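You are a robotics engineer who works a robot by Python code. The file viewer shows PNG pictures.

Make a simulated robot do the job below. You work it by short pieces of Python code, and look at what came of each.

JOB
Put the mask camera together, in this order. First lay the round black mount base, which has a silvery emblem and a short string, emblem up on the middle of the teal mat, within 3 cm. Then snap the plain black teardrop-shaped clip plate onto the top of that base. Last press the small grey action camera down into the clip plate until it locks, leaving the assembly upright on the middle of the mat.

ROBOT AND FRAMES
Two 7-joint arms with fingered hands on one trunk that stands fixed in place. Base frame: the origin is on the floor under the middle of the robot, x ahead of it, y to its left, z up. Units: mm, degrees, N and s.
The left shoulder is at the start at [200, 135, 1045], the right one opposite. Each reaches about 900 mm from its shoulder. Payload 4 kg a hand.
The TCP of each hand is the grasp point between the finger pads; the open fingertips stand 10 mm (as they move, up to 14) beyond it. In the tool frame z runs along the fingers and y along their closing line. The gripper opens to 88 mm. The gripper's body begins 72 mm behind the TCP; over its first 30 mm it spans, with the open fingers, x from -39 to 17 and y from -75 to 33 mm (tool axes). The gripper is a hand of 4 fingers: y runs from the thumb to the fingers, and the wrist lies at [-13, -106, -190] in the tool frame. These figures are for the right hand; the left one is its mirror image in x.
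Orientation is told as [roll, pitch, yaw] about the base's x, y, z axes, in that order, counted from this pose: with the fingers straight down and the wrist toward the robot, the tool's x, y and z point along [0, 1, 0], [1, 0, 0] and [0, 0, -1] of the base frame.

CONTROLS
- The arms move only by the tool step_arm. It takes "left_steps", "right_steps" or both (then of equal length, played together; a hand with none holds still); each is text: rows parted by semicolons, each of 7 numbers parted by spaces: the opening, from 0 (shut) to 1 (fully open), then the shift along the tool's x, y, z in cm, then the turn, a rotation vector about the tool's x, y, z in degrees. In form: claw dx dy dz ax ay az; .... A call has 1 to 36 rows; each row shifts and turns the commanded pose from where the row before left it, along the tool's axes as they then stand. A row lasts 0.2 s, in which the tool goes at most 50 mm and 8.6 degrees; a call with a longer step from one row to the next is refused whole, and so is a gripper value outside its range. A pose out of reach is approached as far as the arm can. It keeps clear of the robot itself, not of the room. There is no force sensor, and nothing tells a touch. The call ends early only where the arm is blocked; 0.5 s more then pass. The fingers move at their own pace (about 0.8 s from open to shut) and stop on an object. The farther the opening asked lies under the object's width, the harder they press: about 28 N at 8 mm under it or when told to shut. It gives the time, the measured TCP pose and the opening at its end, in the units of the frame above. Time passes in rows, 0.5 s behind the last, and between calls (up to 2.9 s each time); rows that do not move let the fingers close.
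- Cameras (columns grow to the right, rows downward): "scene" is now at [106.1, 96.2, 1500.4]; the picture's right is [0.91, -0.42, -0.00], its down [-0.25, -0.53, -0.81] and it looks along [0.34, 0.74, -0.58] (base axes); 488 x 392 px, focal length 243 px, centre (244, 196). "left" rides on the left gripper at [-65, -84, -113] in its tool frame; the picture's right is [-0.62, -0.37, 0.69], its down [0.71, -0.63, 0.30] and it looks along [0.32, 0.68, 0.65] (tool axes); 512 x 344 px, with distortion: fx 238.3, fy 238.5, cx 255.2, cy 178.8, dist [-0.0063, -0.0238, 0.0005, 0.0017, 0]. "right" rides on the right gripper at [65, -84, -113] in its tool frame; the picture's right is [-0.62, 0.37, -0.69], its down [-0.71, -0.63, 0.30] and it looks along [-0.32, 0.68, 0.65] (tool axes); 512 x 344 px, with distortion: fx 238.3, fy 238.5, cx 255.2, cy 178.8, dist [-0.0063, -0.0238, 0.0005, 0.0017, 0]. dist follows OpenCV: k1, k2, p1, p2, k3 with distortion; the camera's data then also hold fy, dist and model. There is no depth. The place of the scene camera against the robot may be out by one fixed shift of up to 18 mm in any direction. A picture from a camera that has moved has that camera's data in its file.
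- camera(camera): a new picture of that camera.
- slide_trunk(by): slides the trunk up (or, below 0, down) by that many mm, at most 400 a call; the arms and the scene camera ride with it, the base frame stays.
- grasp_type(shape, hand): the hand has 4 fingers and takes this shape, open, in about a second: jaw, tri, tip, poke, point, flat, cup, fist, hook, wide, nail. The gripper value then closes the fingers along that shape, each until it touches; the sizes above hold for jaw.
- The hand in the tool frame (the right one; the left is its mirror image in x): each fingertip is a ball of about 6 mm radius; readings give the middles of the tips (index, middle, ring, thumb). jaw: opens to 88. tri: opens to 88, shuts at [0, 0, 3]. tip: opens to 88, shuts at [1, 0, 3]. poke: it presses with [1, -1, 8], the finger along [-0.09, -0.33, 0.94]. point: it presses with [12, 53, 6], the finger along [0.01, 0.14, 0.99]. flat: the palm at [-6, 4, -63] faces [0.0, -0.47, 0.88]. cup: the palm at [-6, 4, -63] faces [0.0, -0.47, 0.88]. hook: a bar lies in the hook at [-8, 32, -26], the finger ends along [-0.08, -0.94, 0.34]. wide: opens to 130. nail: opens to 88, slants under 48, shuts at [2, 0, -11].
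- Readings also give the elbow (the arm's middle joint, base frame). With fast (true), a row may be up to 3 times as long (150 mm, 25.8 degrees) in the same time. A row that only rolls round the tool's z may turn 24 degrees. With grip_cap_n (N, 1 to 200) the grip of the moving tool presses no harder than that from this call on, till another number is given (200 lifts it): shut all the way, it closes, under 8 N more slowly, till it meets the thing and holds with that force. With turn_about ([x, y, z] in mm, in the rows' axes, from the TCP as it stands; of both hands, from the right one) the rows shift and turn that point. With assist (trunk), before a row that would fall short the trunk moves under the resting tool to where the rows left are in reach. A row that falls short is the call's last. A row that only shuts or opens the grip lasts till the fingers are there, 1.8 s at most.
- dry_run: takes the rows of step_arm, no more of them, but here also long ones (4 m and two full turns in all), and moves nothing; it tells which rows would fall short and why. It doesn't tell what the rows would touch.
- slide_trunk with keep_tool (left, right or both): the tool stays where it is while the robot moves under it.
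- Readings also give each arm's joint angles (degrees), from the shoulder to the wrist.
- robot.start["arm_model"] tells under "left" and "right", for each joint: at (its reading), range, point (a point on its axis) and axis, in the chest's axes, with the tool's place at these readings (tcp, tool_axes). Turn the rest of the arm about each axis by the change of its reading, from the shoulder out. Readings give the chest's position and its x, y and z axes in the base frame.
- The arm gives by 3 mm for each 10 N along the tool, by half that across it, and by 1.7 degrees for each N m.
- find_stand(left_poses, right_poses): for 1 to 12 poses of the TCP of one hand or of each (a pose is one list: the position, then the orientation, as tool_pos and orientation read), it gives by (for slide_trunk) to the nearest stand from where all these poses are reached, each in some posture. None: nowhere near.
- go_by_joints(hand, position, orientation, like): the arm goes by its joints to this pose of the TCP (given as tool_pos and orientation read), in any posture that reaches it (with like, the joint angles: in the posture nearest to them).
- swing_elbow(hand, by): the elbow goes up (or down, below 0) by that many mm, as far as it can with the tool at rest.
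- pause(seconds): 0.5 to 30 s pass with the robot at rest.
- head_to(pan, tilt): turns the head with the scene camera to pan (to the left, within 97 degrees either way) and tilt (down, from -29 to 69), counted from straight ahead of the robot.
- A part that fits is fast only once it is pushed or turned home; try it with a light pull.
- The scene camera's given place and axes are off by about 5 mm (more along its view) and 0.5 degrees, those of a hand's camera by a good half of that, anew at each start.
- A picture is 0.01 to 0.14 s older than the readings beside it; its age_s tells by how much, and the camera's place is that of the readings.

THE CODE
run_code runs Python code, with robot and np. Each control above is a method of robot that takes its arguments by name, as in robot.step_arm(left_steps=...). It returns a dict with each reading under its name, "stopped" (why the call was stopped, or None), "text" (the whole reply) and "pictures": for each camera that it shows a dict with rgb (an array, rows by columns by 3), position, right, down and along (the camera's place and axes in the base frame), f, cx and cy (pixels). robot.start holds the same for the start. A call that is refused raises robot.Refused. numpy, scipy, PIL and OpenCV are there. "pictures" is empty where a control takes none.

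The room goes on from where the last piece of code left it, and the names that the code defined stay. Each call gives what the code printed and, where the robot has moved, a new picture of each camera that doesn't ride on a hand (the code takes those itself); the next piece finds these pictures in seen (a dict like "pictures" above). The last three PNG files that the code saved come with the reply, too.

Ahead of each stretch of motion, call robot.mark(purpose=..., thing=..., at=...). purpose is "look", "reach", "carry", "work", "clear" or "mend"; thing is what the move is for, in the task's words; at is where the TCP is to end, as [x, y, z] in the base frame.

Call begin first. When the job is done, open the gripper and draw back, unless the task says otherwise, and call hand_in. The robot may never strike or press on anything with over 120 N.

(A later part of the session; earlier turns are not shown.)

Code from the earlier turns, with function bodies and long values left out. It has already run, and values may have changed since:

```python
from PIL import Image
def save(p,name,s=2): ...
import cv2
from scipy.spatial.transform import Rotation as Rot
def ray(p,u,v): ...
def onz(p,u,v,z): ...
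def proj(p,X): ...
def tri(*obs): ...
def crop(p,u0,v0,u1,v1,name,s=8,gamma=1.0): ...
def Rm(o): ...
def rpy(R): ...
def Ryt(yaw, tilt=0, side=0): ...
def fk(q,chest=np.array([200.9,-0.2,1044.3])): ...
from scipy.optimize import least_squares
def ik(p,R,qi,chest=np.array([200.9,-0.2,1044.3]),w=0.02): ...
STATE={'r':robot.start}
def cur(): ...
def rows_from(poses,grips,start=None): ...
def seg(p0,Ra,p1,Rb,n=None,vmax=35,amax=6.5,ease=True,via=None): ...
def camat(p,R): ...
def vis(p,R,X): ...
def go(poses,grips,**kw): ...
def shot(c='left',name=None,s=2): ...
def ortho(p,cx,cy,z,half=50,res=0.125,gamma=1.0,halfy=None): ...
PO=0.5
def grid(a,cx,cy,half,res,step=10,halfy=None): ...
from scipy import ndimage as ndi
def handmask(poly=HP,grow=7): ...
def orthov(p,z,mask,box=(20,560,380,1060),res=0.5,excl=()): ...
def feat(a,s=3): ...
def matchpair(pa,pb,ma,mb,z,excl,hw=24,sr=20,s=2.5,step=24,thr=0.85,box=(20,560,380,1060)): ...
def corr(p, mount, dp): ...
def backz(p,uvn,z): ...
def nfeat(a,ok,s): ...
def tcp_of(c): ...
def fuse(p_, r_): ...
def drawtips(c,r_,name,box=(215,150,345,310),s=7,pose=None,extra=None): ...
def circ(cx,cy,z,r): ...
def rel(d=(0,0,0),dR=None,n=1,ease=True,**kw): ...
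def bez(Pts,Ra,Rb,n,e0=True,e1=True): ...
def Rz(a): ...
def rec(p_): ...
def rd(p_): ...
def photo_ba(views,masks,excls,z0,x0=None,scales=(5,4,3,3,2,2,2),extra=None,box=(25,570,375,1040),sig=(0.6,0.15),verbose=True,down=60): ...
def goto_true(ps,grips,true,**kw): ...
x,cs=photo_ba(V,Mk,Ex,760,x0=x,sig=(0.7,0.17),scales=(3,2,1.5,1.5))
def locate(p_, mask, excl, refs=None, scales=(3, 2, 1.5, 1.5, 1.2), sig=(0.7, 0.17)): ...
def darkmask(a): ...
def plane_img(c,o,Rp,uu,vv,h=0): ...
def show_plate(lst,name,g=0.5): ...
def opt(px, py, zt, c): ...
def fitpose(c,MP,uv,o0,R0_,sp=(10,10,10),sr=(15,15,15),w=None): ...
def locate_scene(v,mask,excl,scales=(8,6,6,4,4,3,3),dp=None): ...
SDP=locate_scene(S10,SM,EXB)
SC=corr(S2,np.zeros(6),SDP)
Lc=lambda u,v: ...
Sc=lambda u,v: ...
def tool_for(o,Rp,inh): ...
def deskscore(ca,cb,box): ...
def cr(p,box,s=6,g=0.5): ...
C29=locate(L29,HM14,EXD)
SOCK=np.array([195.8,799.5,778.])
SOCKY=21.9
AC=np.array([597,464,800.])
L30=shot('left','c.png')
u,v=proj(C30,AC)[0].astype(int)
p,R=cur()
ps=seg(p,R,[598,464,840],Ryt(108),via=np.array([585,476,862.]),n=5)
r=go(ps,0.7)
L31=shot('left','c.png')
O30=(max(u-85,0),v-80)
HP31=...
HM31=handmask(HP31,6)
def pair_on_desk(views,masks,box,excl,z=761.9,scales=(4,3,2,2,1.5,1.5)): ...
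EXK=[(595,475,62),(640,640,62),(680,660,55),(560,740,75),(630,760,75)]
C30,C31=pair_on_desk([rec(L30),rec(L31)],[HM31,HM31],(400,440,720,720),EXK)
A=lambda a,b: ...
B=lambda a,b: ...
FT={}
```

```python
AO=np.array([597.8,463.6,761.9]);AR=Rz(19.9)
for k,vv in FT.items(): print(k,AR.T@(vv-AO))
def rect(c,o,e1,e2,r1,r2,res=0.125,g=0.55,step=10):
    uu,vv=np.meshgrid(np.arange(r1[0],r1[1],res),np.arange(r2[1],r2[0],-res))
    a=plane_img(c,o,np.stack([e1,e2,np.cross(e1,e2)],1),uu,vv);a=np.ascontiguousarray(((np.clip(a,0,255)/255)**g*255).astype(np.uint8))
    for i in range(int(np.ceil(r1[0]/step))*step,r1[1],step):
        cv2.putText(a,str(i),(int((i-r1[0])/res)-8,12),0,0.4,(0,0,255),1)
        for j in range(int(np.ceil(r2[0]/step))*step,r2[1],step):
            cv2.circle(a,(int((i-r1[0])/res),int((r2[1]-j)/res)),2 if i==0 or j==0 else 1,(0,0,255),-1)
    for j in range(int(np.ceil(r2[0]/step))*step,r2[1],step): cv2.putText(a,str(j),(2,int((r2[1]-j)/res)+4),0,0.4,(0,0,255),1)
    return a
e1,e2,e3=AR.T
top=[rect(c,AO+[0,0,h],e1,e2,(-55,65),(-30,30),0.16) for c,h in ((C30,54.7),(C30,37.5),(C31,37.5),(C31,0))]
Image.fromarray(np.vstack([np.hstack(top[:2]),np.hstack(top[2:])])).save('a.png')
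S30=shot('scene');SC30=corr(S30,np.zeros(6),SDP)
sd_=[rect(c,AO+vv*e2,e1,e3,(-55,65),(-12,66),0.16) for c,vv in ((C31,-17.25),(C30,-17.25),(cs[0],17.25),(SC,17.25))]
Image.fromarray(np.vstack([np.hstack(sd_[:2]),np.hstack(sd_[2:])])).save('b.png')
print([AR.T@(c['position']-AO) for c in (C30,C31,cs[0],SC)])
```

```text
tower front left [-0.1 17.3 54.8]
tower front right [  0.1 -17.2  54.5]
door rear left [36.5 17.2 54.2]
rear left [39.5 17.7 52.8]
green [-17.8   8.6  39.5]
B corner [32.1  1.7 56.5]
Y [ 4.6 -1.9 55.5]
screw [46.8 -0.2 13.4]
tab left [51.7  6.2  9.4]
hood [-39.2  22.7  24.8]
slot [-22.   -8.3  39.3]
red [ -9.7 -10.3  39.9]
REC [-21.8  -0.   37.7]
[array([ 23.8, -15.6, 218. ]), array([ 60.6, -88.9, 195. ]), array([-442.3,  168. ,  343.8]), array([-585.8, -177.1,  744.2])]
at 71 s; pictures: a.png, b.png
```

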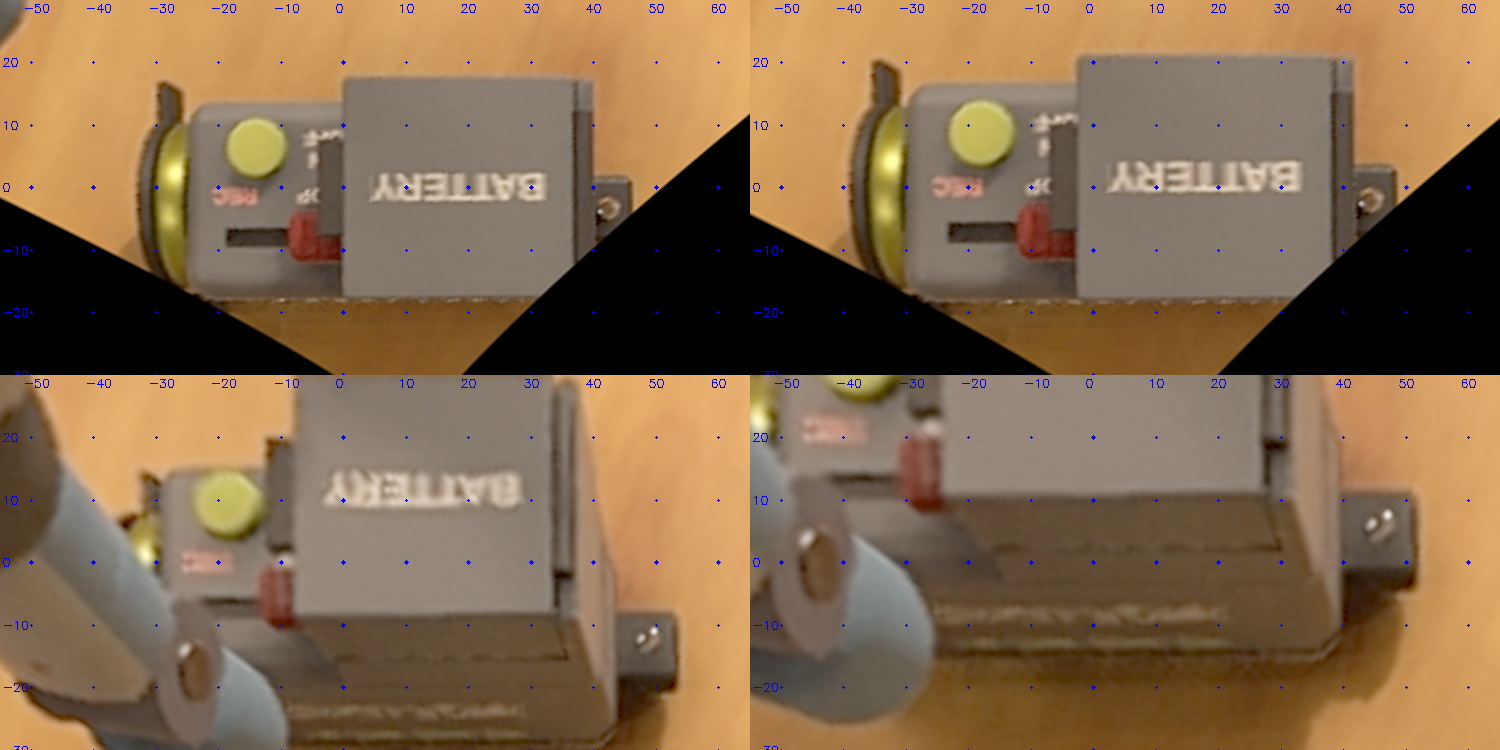

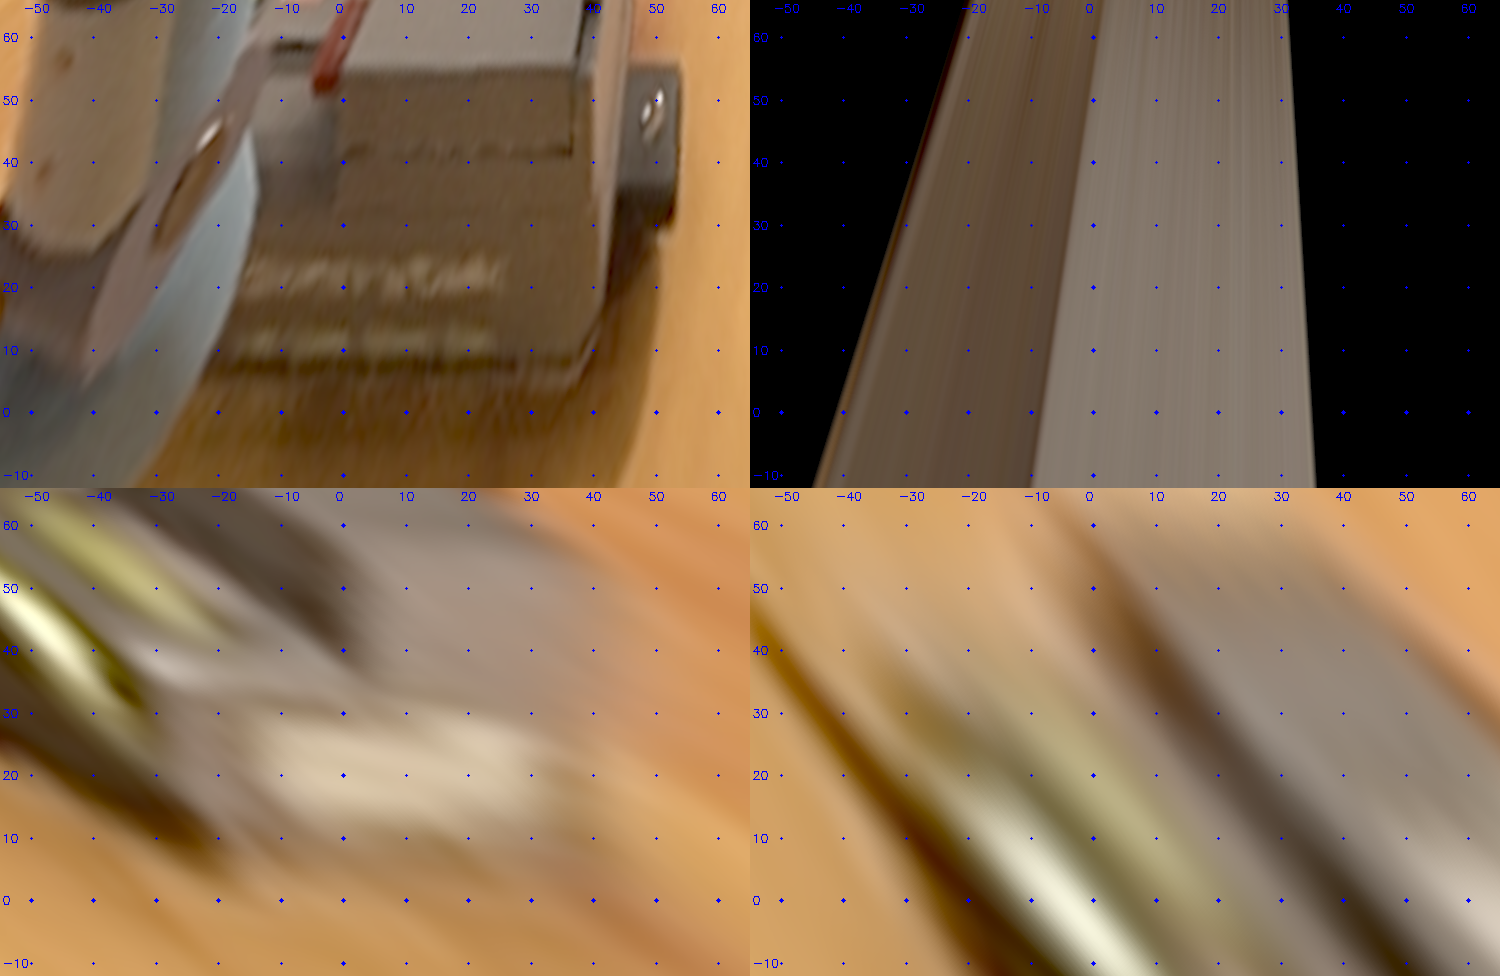

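```python
TRUE=tcp_of(C31);RC=Ryt(109.9,0)
g=AO+5.2*e1;g[2]=0
robot.mark(purpose='reach',thing='grey action camera',at=[602.7,465.4,790.5])
ps=[(np.array([601.5,464.2,834]),Ryt(109.2))]+[(g+[0,0,z],RC) for z in (822,808,797,792,790.5)]
r=goto_true(ps,[0.7,0.7,0.56,0.56,0.56,0.56],TRUE)
L32=shot('left','c.png');crop(L32,200,130,360,310,'a.png',6,0.6)
```

```text
stopped None | t 72.6 pos [601.8, 464.6, 789.1] ori [-0.2, 0.2, 109.4] w 50.9 | aim [602.7 465.4 790.5] [  0.    0.  109.9]
[[-6.9, 30.4, 3.4], [8.5, 29.6, 4.0], [21.4, -5.8, -45.9], [0.1, -30.8, 2.9]] [0.6, 57.9, -38.3, 102.6, -12.5, 24.0, 98.3]
at 73 s; pictures: scene, c.png, a.png
```

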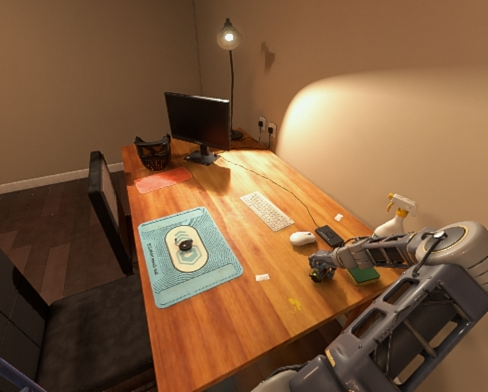

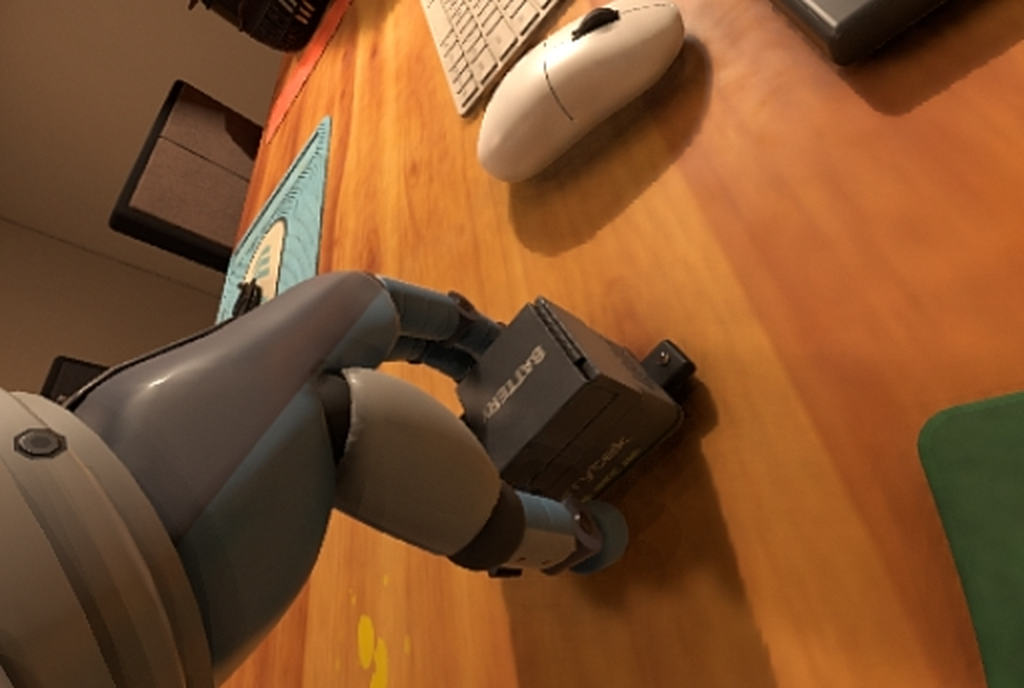

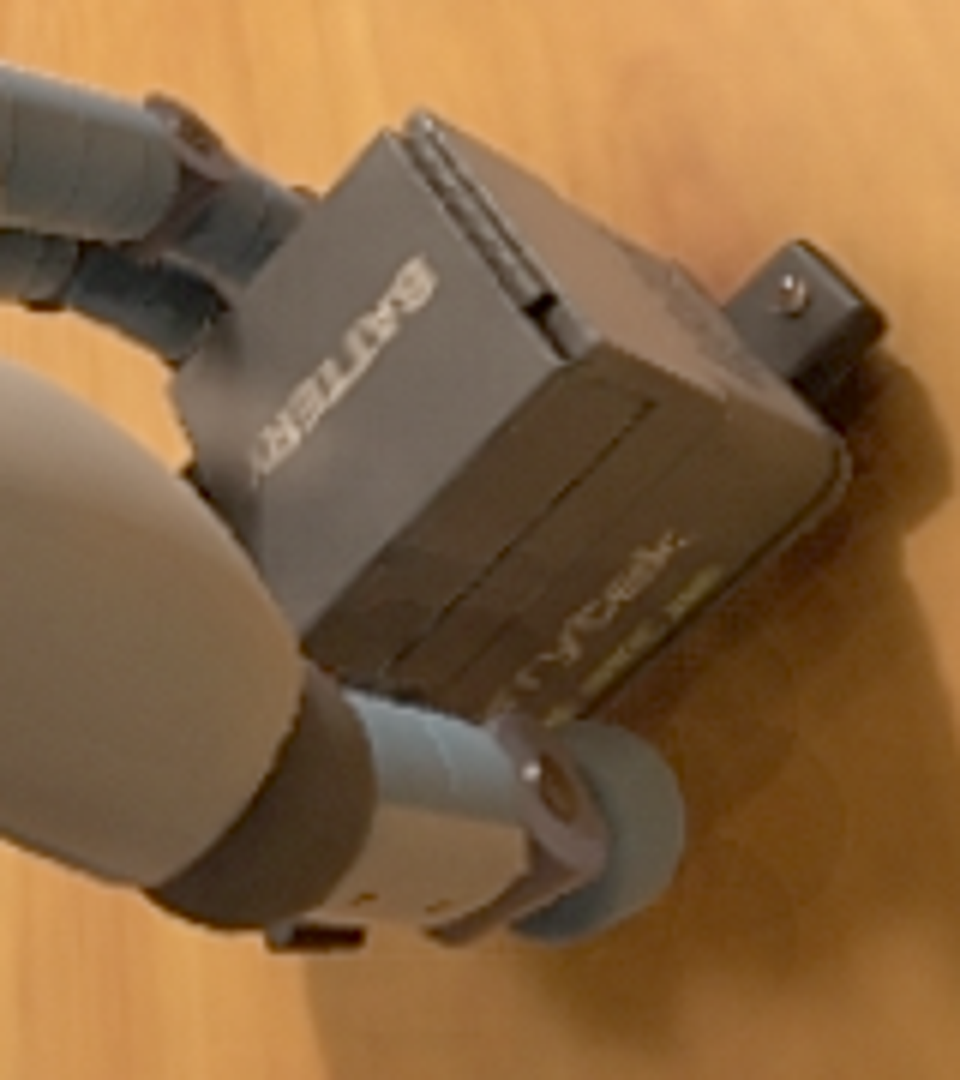

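```python
r=robot.step_arm(left_steps='0 0 0 0 0 0 0; 0 0 0 0 0 0 0; 0 0 0 0 0 0 0',grip_cap_n=22);STATE['r']=r
print(r['left_tool_pos'],r['left_orientation'],r['left_width'],r['left_fingertips'])
L33=shot('left')
robot.mark(purpose='carry',thing='grey action camera',at=[196,799.5,807])
p,R=cur()
ps=[(p+np.array(d),R) for d in ([0,0,4],[0,0,13],[-2,2,26],[-7,6,38])]
r=go(ps,0);print(r['left_width'],r['left_fingertips'])
L34=shot('left','c.png')
Image.fromarray(np.hstack([cr(q,(215,135,360,300),4,0.55) for q in (L32,L33,L34)])).save('a.png')
```

```text
[601.8, 464.5, 789.1] [-0.2, 0.2, 109.4] 26.3 [[-6.6, 19.8, 2.7], [6.8, 19.3, 2.3], [21.4, -6.6, -52.1], [0.5, -22.7, 3.4]]
stopped None | t 75.6 pos [594.2, 470.9, 827.0] ori [-0.1, 0.2, 109.4] w 25.7 | aim [594.8 470.5 827.1] [ -0.2   0.2 109.4]
25.7 [[-6.6, 19.8, 2.7], [6.8, 19.3, 2.3], [21.3, -4.0, -55.6], [0.5, -22.7, 3.4]]
at 76 s; pictures: scene, c.png, a.png
```

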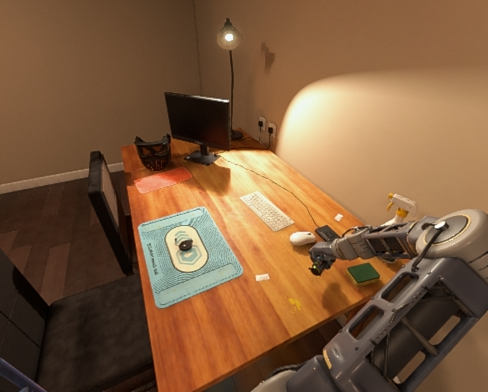

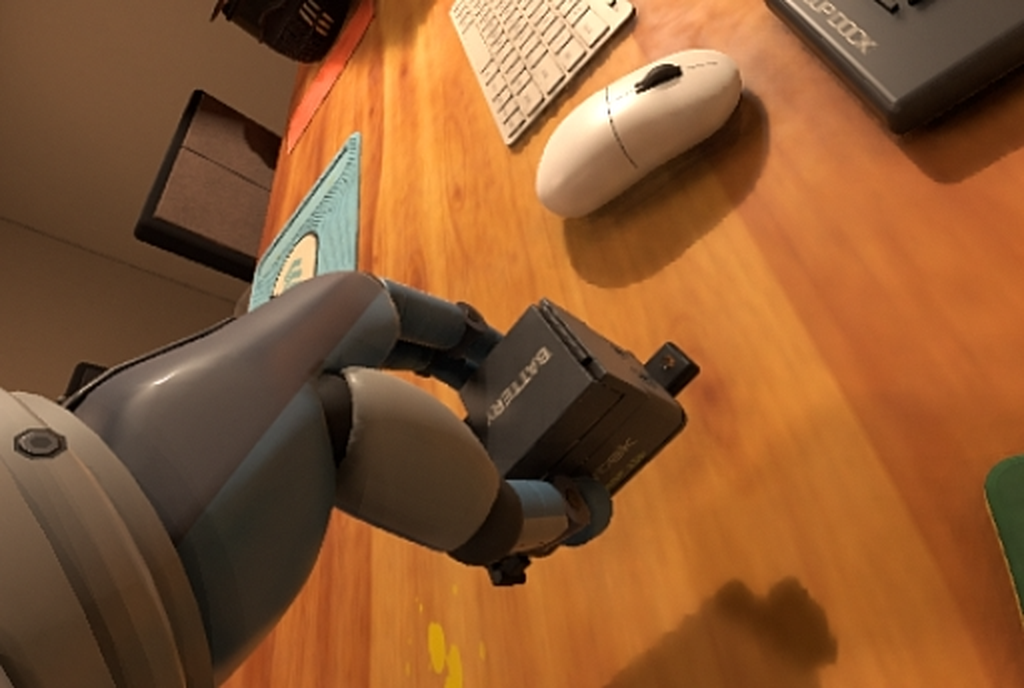

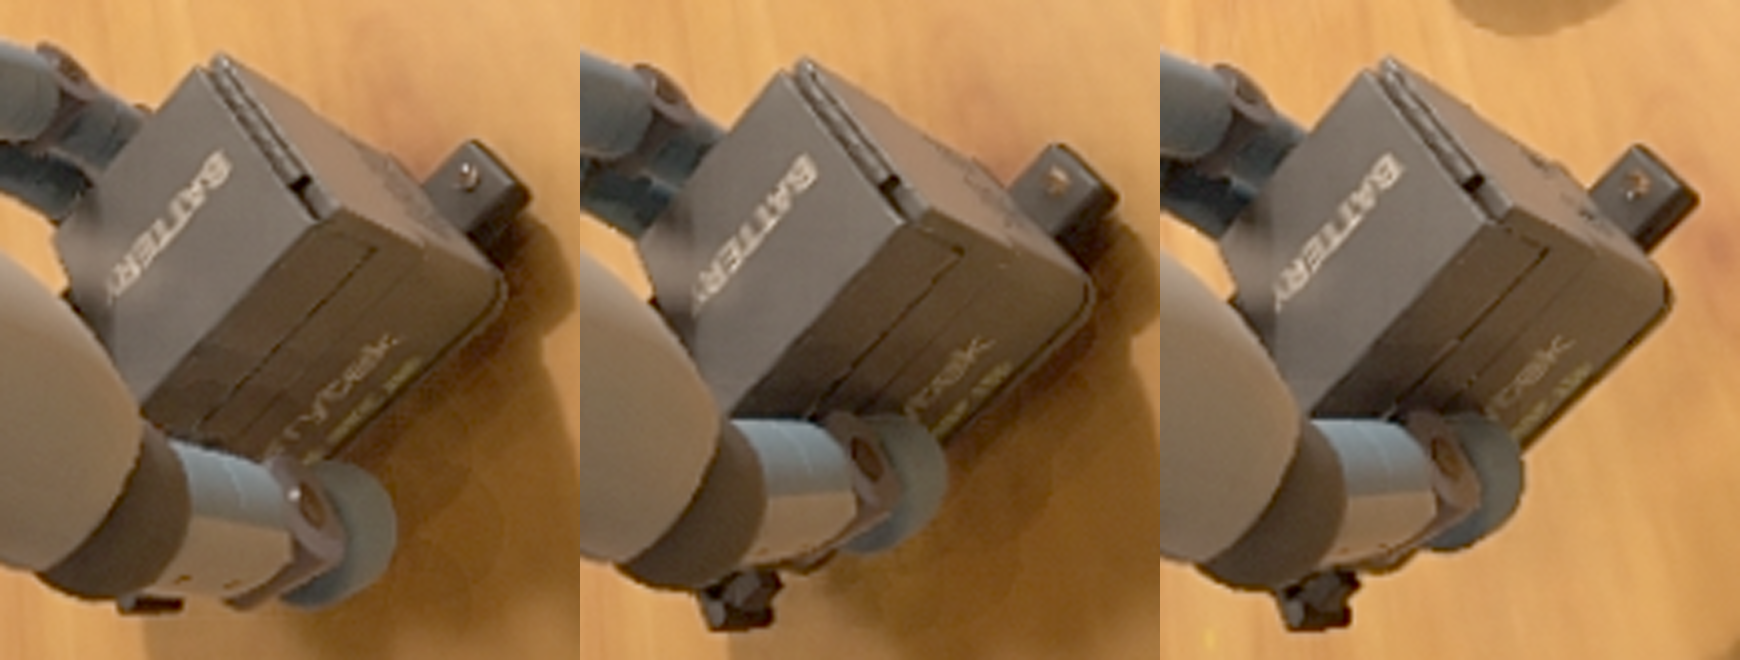

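```python
HP32=np.array([(0,390),(75,400),(140,355),(235,318),(320,272),(370,272),(470,295),(540,290),(705,340),(700,420),(630,500),(635,560),(520,595),(470,578),(335,505),(310,580),(215,680),(0,688)],np.float32)/2
HM32=handmask(HP32,6)
C30,C31,C32=pair_on_desk([rec(L30),rec(L31),rec(L32)],[HM31,HM31,HM32],(400,440,720,720),EXK)
A=lambda a,b:(C30,O30[0]+a/7,O30[1]+b/7);B=lambda a,b:(C31,230+a/7,150+b/7);Cc=lambda a,b:(C32,200+a/6,130+b/6)
OBS={'tower front left':[A(394,373),B(350,405),Cc(172,385)],'tower front right':[A(770,778),B(518,652),Cc(303,642)],'door rear left':[A(772,68),B(580,165),Cc(392,130)],'rear left':[A(800,42),B(605,143),Cc(422,110)],
 'door rear right':[B(783,378),Cc(566,362)],'B corner':[A(912,262),B(625,283),Cc(418,255)],'screw':[A(1098,224),B(928,305),Cc(790,293)],'tab left':[A(1075,140),B(935,247),Cc(800,240)],'tab right':[B(1027,325),Cc(888,322)],'seam':[B(850,422),Cc(657,402)],'notch':[B(760,330),Cc(540,305)]}
FT={}
for k,o in OBS.items():
    FT[k],e=tri(*o);print(k,AR.T@(FT[k]-AO),e)
def up(p_,s=4):
    g_=np.log(np.asarray(p_['rgb']).astype(np.float32).mean(2)+6);g_=cv2.resize(g_,None,fx=s,fy=s,interpolation=cv2.INTER_CUBIC)
    return g_
def track(pa,pb,uv,guess=None,hw=22,sr=16):
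    a=up(pa);b=up(pb);out=[];sc=[]
    for k,(u_,v_) in enumerate(uv):
        i,j=int(round(v_*4)),int(round(u_*4));gi,gj=(i,j) if guess is None else (int(round(guess[k][1]*4)),int(round(guess[k][0]*4)))
        c=cv2.matchTemplate(b[gi-hw-sr:gi+hw+sr,gj-hw-sr:gj+hw+sr],a[i-hw:i+hw,j-hw:j+hw],cv2.TM_CCOEFF_NORMED);m=np.unravel_index(c.argmax(),c.shape)
        out.append((u_+(gj-j+m[1]-sr)/4,v_+(gi-i+m[0]-sr)/4));sc.append(c.max())
    return np.array(out),np.array(sc)
MPc=np.array([AR.T@(FT[k]-AO) for k in FT]);UV32=proj(C32,np.array(list(FT.values())))
FOOT=np.array([5.2,0,0.])
pt,Rt=tcp_of(C32);print('tcp',pt,rpy(Rt),'foot in tool',Rt.T@(AO+AR@FOOT-pt));IN32=(Rt.T@(AO+AR@FOOT-pt),Rt.T@AR)
def inhand(p_,c,guess=IN32,ref=None):
    pt,Rt=tcp_of(c);o=pt+Rt@guess[0];Rp=Rt@guess[1]
    uv,sc=track(L32,p_,UV32,proj(c,o+(MPc-FOOT)@Rp.T));print(sc.round(2).tolist())
    o,Rp=fitpose(c,MPc-FOOT,uv,o,Rp,sp=(3,3,3),sr=(3,3,3),w=np.clip((sc-0.6)/0.3,0,1))
    inh=(Rt.T@(o-pt),Rt.T@Rp);print('foot in tool',inh[0],'| world',o,'rpy',Rot.from_matrix(Rp).as_euler('xyz',degrees=True));return inh
C34=corr(rec(L34),x[1:7],np.zeros(6));IN34=inhand(L34,C34)
```

```text
[[-0.16, -0.19, -0.42, -0.06, -0.03, -0.01], [-0.16, -0.03, 0.22, 0.05, 0.11, -0.01], [0.31, 0.22, 0.33, 0.01, 0.04, -0.0]] [0.85, 0.82, 0.95]
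tower front left [-0.1 17.1 55. ] [0.1, 0.2, 0.3]
tower front right [  0.1 -17.   53.7] [0.6, 0.4, 0.8]
door rear left [36.2 16.8 54.9] [0.5, 0.4, 0.3]
rear left [39.2 17.4 53.2] [0.3, 0.2, 0.2]
door rear right [ 35.7 -15.   52.4] [0.3, 0.3]
B corner [31.8  1.5 56.7] [0.3, 0.1, 0.2]
screw [46.7 -0.1 12.7] [0.1, 0.3, 0.3]
tab left [51.4  6.1  9.2] [0.1, 0.1, 0.2]
tab right [51.4 -5.5  3.9] [0.2, 0.2]
seam [ 35.9 -16.4  40.3] [0.2, 0.2]
notch [ 37.8 -11.9  55.9] [0.2, 0.2]
tcp [601.4 465.  789.9] [ -0.1   0.2 109.5] foot in tool [-1.3 -0.  28. ]
[0.8799999952316284, 0.6700000166893005, 0.949999988079071, 0.9100000262260437, 0.9200000166893005, 0.9800000190734863, 0.6600000262260437, 0.9700000286102295, 0.9800000190734863, 0.9200000166893005, 0.9800000190734863]
pose [596.4 468.4 800.6] turn [-0.2  1.2  2.5] sd [0.2 0.3 0.4 0.2 0.2 0.2] rms 0.42
foot in tool [-1.4 -3.5 26.8] | world [596.4 468.4 800.6] rpy [-0.3  1.3 22.3]
at 76 s; pictures: none, as the robot has not moved
```

```python
def lg(p_): return cv2.GaussianBlur(np.log(np.asarray(p_['rgb']).astype(np.float32).mean(2)+6),(0,0),0.5)
def samp(g,uv): return ndi.map_coordinates(g,[uv[...,1]-PO,uv[...,0]-PO],order=3,mode='nearest')
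def lineback(c,a,b,axis,val,n):
    # image segment in L32 -> points on a plane of the camera's body
    out=[]
    for t in np.linspace(0,1,n):
        uv=np.array(a)*(1-t)+np.array(b)*t;o,d=ray(c,200+uv[0]/6,130+uv[1]/6);o=AR.T@(o-AO);d=AR.T@d
        out.append(o+d*(val-o[axis])/d[axis])
    return np.array(out)
ED=[lineback(C32,(200,355),(375,148),2,54.7,10),lineback(C32,(405,150),(552,345),2,54.7,8),lineback(C32,(550,378),(325,618),2,54.3,12),
    lineback(C32,(645,413),(395,660),1,-17.2,12),lineback(C32,(445,122),(620,240),0,40,8),lineback(C32,(820,505),(650,660),1,-17.2,8),
    lineback(C32,(740,300),(788,250),2,9.2,4),lineback(C32,(815,248),(878,310),0,51.5,4),lineback(C32,(620,350),(820,440),1,-16.5,8),lineback(C32,(176,400),(190,440),0,0,3),
    lineback(C32,(283,948),(355,948),0,-39.2,4)]
def edgefit(p_,c,guess,sp=(3,3,3),sr=(3,3,3),name=None):
    pt,Rt=tcp_of(c);o=pt+Rt@guess[0];Rp=Rt@guess[1];g0=lg(L32);g1=lg(p_);ss=np.arange(-2.5,2.51,0.25);sh=np.arange(-3,3.01,0.1)
    for it in range(4):
        Pm=[];N=[];T=[];W=[]
        for E in ED:
            a=proj(C32,AO+E@AR.T);b=proj(c,o+(E-FOOT)@Rp.T)
            ta=a[-1]-a[0];ta/=np.linalg.norm(ta);na=np.array([-ta[1],ta[0]]);tb=b[-1]-b[0];tb/=np.linalg.norm(tb);nb=np.array([-tb[1],tb[0]])
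            for k in range(len(E)):
                al=np.array([-1.5,-0.5,0.5,1.5])[:,None,None]
                pa=np.gradient(samp(g0,a[k]+ss[None,:,None]*na+al*ta).mean(0))
                big=np.arange(-5.5,5.51,0.05);pb=np.gradient(samp(g1,b[k]+big[None,:,None]*nb+al*tb).mean(0))
                cc=[];
                for s_ in sh:
                    q=np.interp(ss+s_,big,pb);cc.append((pa*q).sum()/np.sqrt((pa*pa).sum()*(q*q).sum()+1e-12))
                cc=np.array(cc);m=cc.argmax()
                if cc[m]>0.75 and 0<m<len(sh)-1: Pm.append(E[k]-FOOT);N.append(nb);T.append(b[k]+sh[m]*nb)
        Pm=np.array(Pm);N=np.array(N);T=np.array(T);o0=pt+Rt@guess[0];R0_=Rt@guess[1]
        def f(q):
            R_=R0_@Rot.from_rotvec(np.radians(q[3:])).as_matrix()
            return np.r_[((proj(c,o0+q[:3]+Pm@R_.T)-T)*N).sum(1)/0.4,q[:3]/sp,q[3:]/sr]
        s=least_squares(f,np.zeros(6),loss='soft_l1');q=s.x;o=o0+q[:3];Rp=R0_@Rot.from_rotvec(np.radians(q[3:])).as_matrix()
    sd=np.sqrt(np.diag(np.linalg.inv(s.jac.T@s.jac)));inh=(Rt.T@(o-pt),Rt.T@Rp)
    print(len(Pm),'rms',np.sqrt(np.mean((s.fun[:-6]*0.4)**2)).round(2),'sd',sd,'foot in tool',inh[0],'| world',o,'rpy',Rot.from_matrix(Rp).as_euler('xyz',degrees=True))
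    if name:
        im=np.ascontiguousarray(cr(p_,(205,130,365,310),6,0.55))
        for E in ED:
            for u_,v_ in proj(c,o+(E-FOOT)@Rp.T): cv2.circle(im,(int((u_-205)*6),int((v_-130)*6)),2,(255,0,0),-1)
        Image.fromarray(im).save(name)
    return inh
C33=corr(rec(L33),x[1:7],np.zeros(6));C33=dict(C32,rgb=L33['rgb'])
_=edgefit(L33,C33,IN34,name='a.png')
IN34=edgefit(L34,C34,IN34,name='b.png')
```

```text
76 rms 0.29 sd [0.1 0.1 0.2 0.1 0.1 0.1] foot in tool [-1.6 -2.4 27.7] | world [603.8 463.2 762.1] rpy [-0.3  0.2 21.4]
70 rms 0.53 sd [0.2 0.1 0.2 0.1 0.2 0.1] foot in tool [-1.2 -2.4 28. ] | world [595.9 469.3 799.4] rpy [-0.5  1.  21.6]
at 76 s; pictures: a.png, b.png
```

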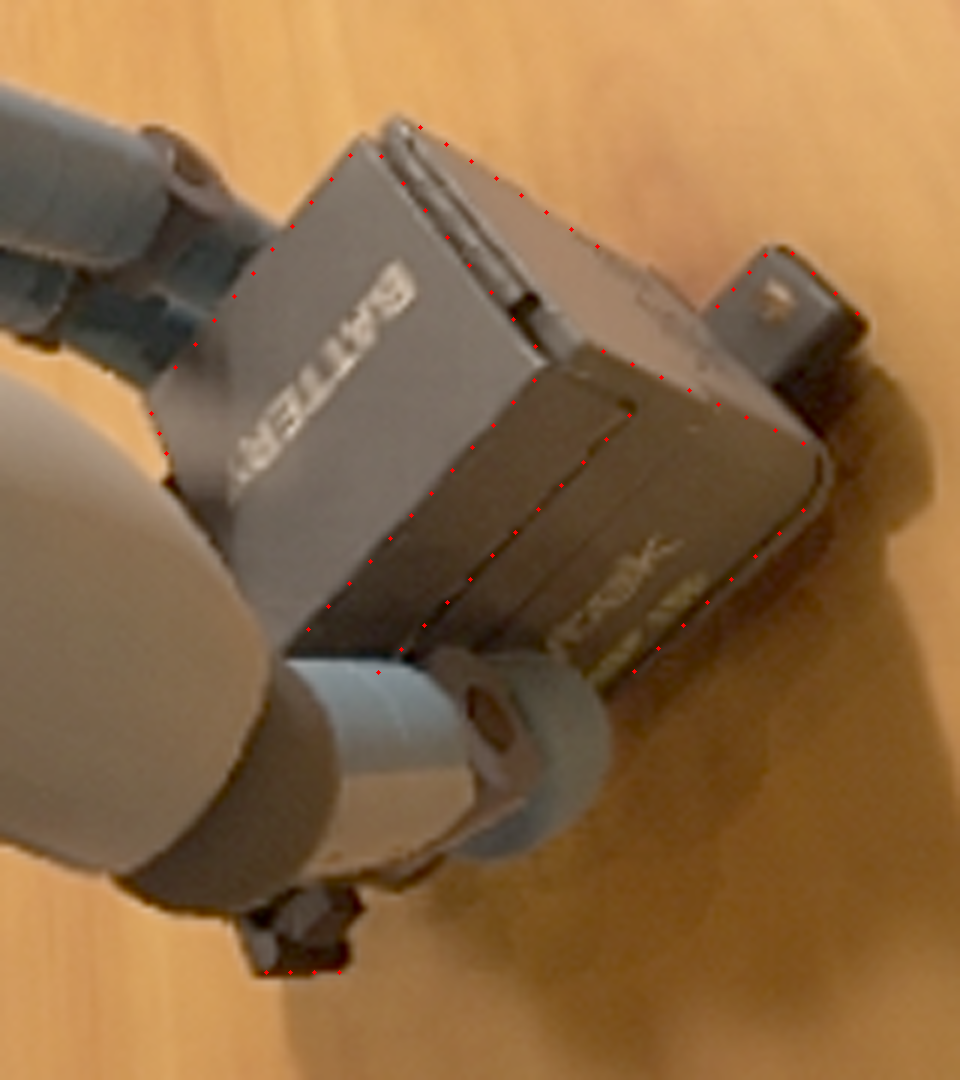

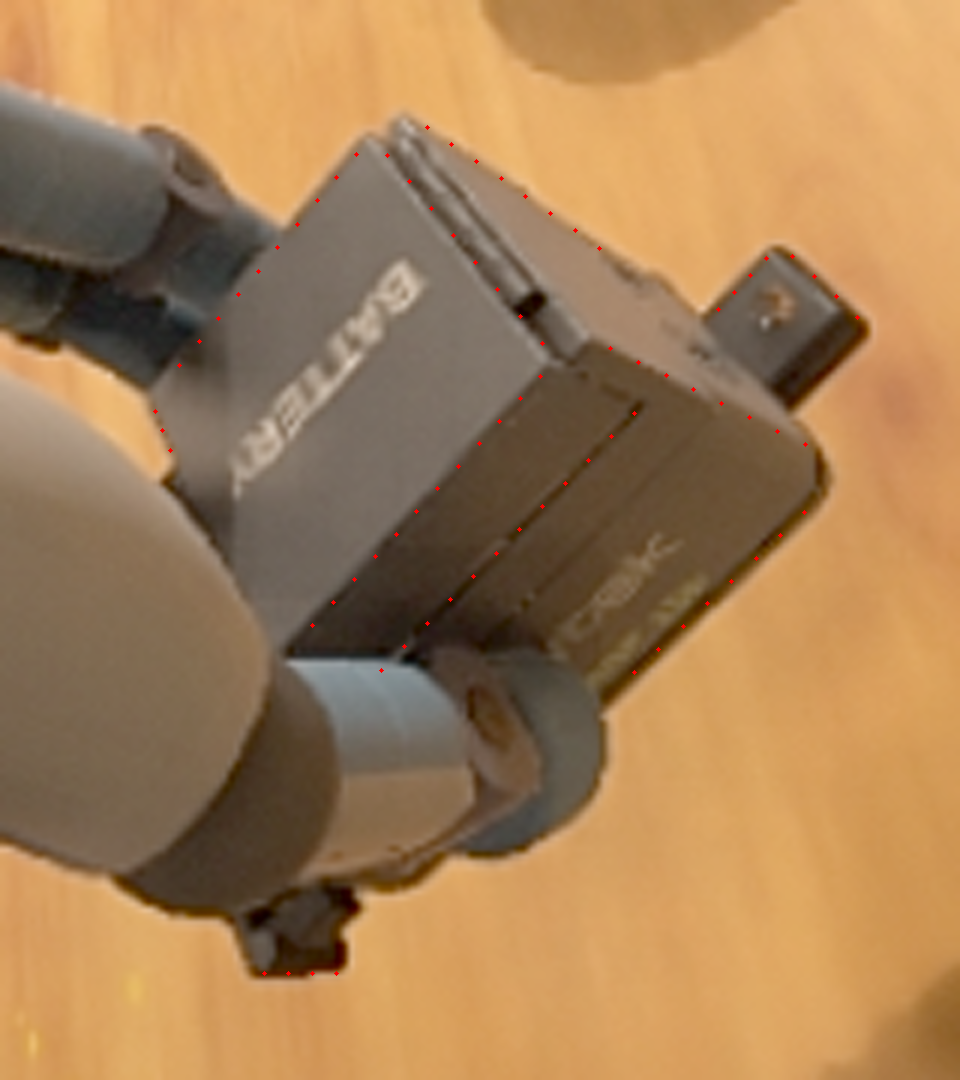

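```python
TRUE=tcp_of(C34)
pT,RT=tool_for(SOCK+[0,0,12],Rz(SOCKY),IN34);print(pT,rpy(RT))
ps=bez([TRUE[0],TRUE[0]+[-60,50,35],pT+[45,-40,55],pT],TRUE[1],RT,19)
print(robot.dry_run(left_steps=rows_from(ps,[0]*len(ps),start=TRUE))['text'])
r=goto_true(ps,0,TRUE)
L35=shot('left','c.png')
EXE=[(198,802,48),(172,840,28)]
C35=locate(L35,HM32,EXE);IN35=edgefit(L35,C35,IN34,name='a.png')
S35=shot('scene');crop(S35,155,215,215,275,'b.png',14,0.7)
```

```text
[193.4 801.  818. ] [ -1.1  -0.3 109.8]
every row is in reach
left fingertips at the last pose, as now bent (base frame): [[193.0, 820.0, 815.0], [180.0, 815.0, 814.0], [174.0, 787.0, 872.0], [201.0, 778.0, 814.0]]
stopped None | t 80.5 pos [193.3, 798.6, 817.6] ori [-1.1, -0.3, 110.0] w 26.5 | aim [193.4 801.  818. ] [ -1.1  -0.3 109.8]
[[-6.6, 19.8, 2.7], [6.8, 19.3, 2.3], [21.3, -4.0, -55.6], [0.4, -23.0, 2.0]] [80.7, 55.7, -12.7, 83.2, -27.5, 7.9, 51.8]
dp [-0.51, -0.53, -0.18, -0.15, -0.14, -0.06] tcp [192.8 798.6 817.7] [ -1.2  -0.1 109.9]
70 rms 0.5 sd [0.2 0.1 0.2 0.1 0.2 0.1] foot in tool [-1.2 -2.6 27.7] | world [195.4 796.9 790. ] rpy [-0.4  0.2 21.3]
at 81 s; pictures: scene, c.png, a.png, b.png
```

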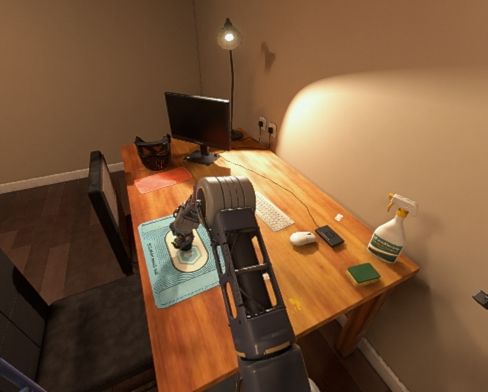

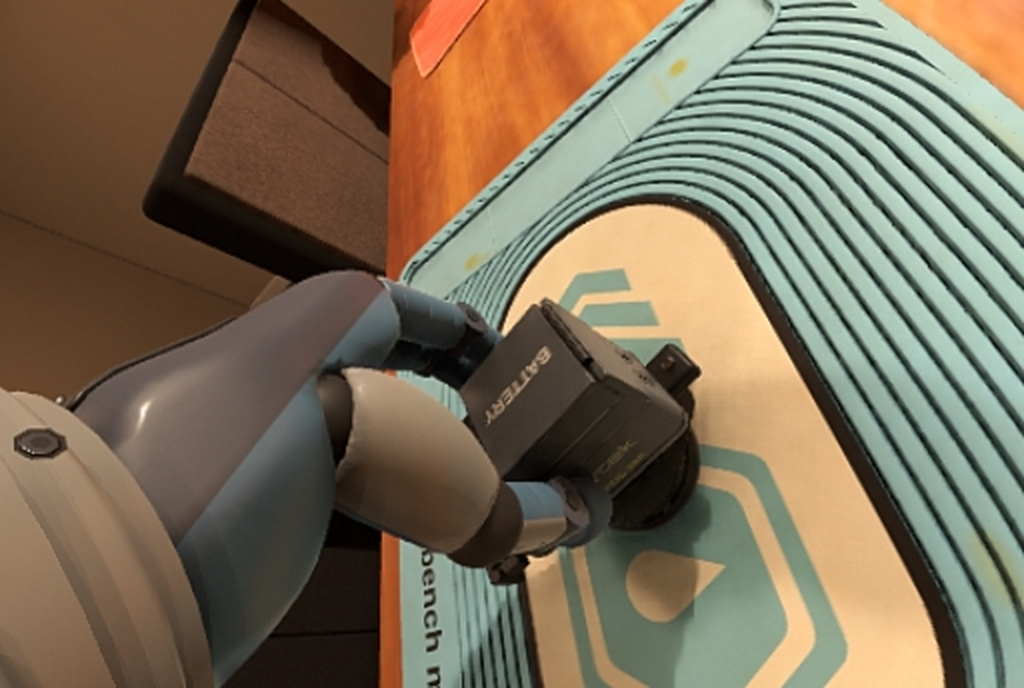

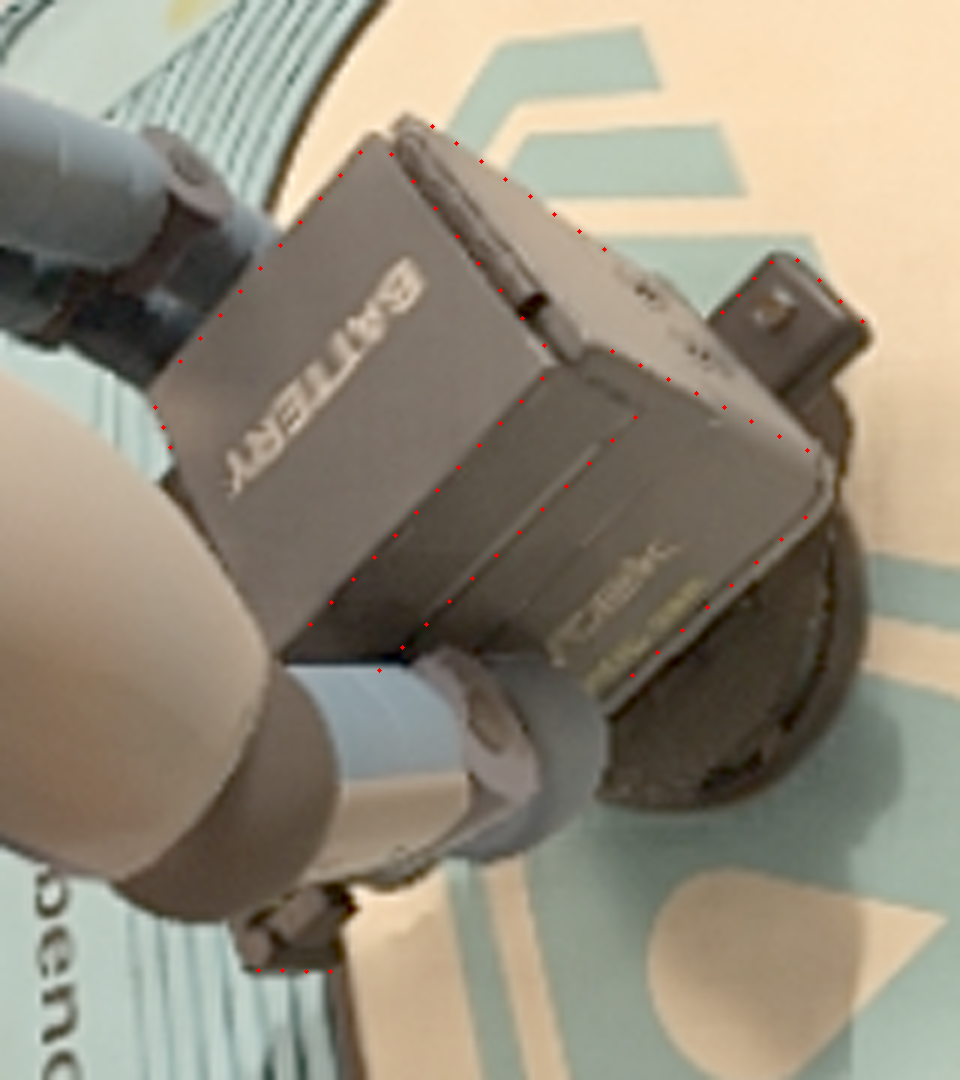

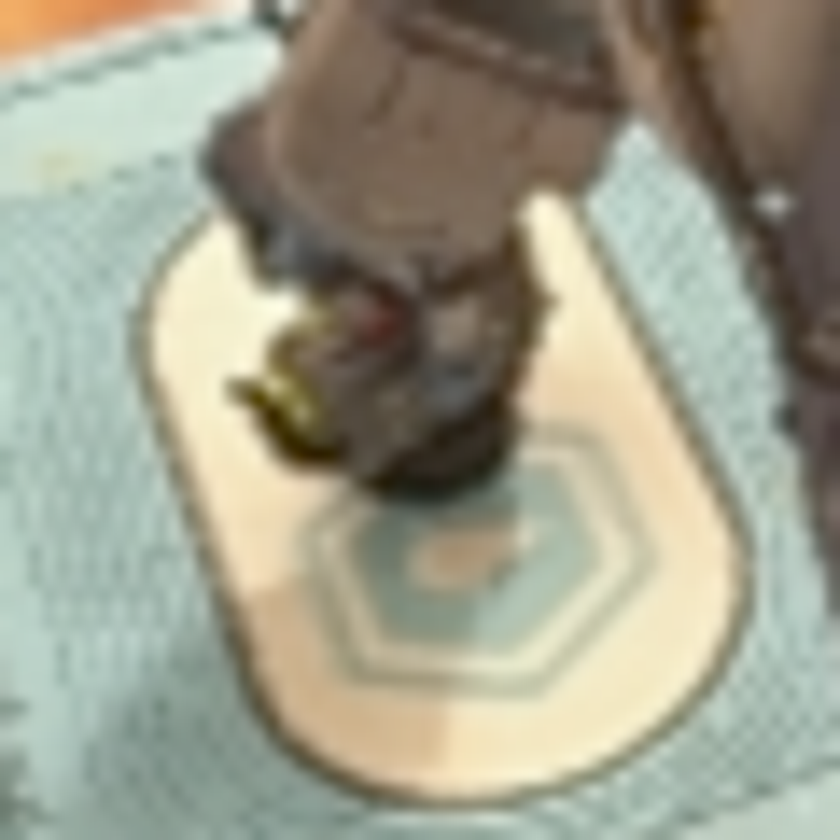

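```python
show_plate([(C29,SOCK,Rz(SOCKY)),(C35,SOCK,Rz(SOCKY))],'b.png',0.35)
TRUE=tcp_of(C35)
pT,RT=tool_for(SOCK,Rz(SOCKY),IN35);print(pT,rpy(RT))
ps=[(pT+[0,-0.6,9],RT)]+[(pT+[0,0,dz],RT) for dz in (6,3.5,1.5,0,-1.2)]
r=goto_true(ps,0,TRUE)
L36=shot('left')
C36=locate(L36,HM32,EXE);IN36=edgefit(L36,C36,IN35,name='a.png')
```

```text
[193.2 801.1 805.7] [ -1.4  -0.4 110.5]
stopped None | t 81.9 pos [194.5, 803.6, 807.3] ori [-1.6, -0.6, 110.4] w 26.8 | aim [193.2 801.1 804.5] [ -1.4  -0.4 110.5]
[[-7.3, 19.1, 3.4], [6.8, 19.3, 2.3], [21.3, -4.0, -55.6], [-1.0, -23.9, 1.9]] [80.0, 57.5, -13.7, 82.0, -26.8, 7.1, 52.7]
dp [0.03, -0.36, 0.35, -0.12, -0.09, 0.02] tcp [194.7 803.  807.9] [ -1.6  -0.5 110.4]
57 rms 0.68 sd [0.2 0.1 0.3 0.2 0.3 0.2] foot in tool [ 1.6 -3.3 27.2] | world [194.9 799.8 780.6] rpy [-0.2  4.6 21. ]
at 82 s; pictures: scene, b.png, a.png
```

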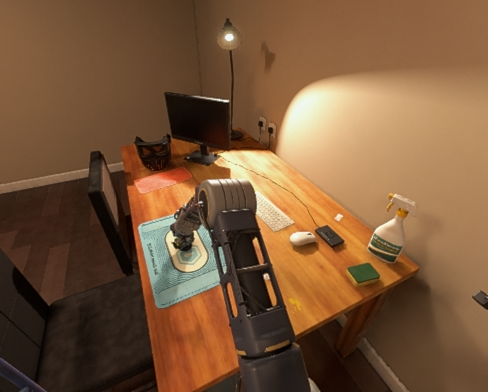

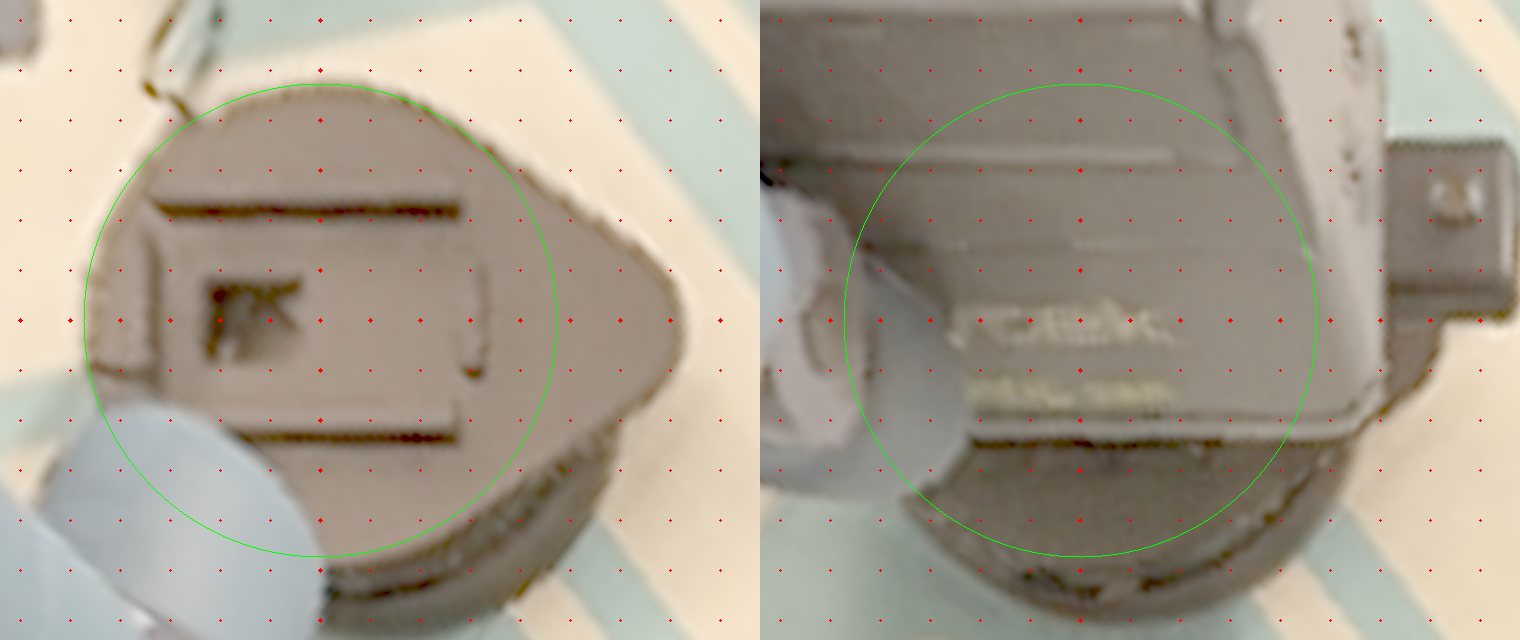

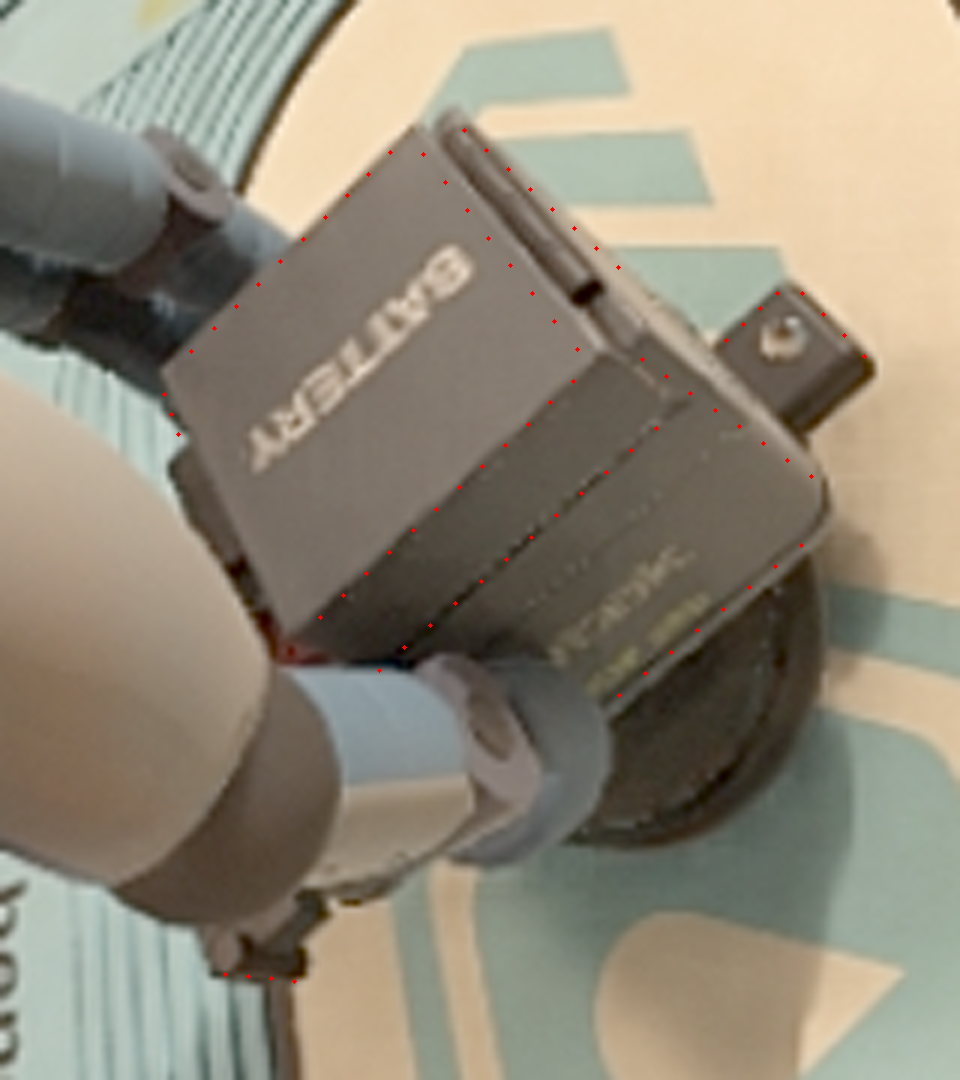

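```python
D=lambda a,b:(205+a/6,130+b/6)
obs={'tower front left':D(162,373),'tower front right':D(298,640),'door rear left':D(415,125),'rear left':D(452,105),'door rear right':D(597,355),'B corner':D(455,245),'screw':D(783,337),'tab left':D(790,283),'tab right':D(877,367),'seam':D(684,402),'notch':D(585,295)}
pt,Rt=tcp_of(C36)
o,Rp=fitpose(C36,np.array([AR.T@(FT[k]-AO)-FOOT for k in obs]),np.array(list(obs.values())),pt+Rt@IN35[0],Rt@IN35[1],sp=(5,3,3),sr=(3,10,3))
IN36=edgefit(L36,C36,(Rt.T@(o-pt),Rt.T@Rp),name='a.png')
def report(c,inh):
    pt,Rt=tcp_of(c);o=pt+Rt@inh[0];Rp=Rt@inh[1];S_=Rz(SOCKY)
    print('foot in socket frame: mid',S_.T@(o-SOCK),'front',S_.T@(o+Rp@[-15,0,0]-SOCK),'rear',S_.T@(o+Rp@[15,0,0]-SOCK),'rpy',Rot.from_matrix(S_.T@Rp).as_euler('xyz',degrees=True),'tcp',S_.T@(pt-SOCK))
report(C35,IN35);report(C36,IN36)
show_plate([(C35,SOCK,Rz(SOCKY)),(C36,SOCK,Rz(SOCKY))],'b.png',0.35)
```

```text
pose [195.3 799.3 781.5] turn [-0.2  6.2  0.1] sd [0.2 0.3 0.3 0.2 0.2 0.2] rms 0.64
67 rms 0.81 sd [0.2 0.1 0.3 0.1 0.2 0.2] foot in tool [ 1.7 -3.4 26.8] | world [194.8 799.7 781.1] rpy [-0.1  6.8 22.1]
foot in socket frame: mid [-1.4 -2.3 12. ] front [-16.4  -2.2  12.1] rear [13.6 -2.4 11.9] rpy [-0.4  0.2 -0.6] tcp [-3.1  0.3 39.7]
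foot in socket frame: mid [-0.8  0.5  3.1] front [-15.7   0.5   4.9] rear [14.1  0.6  1.3] rpy [-0.1  6.8  0.2] tcp [ 0.2  3.6 29.9]
at 82 s; pictures: a.png, b.png
```

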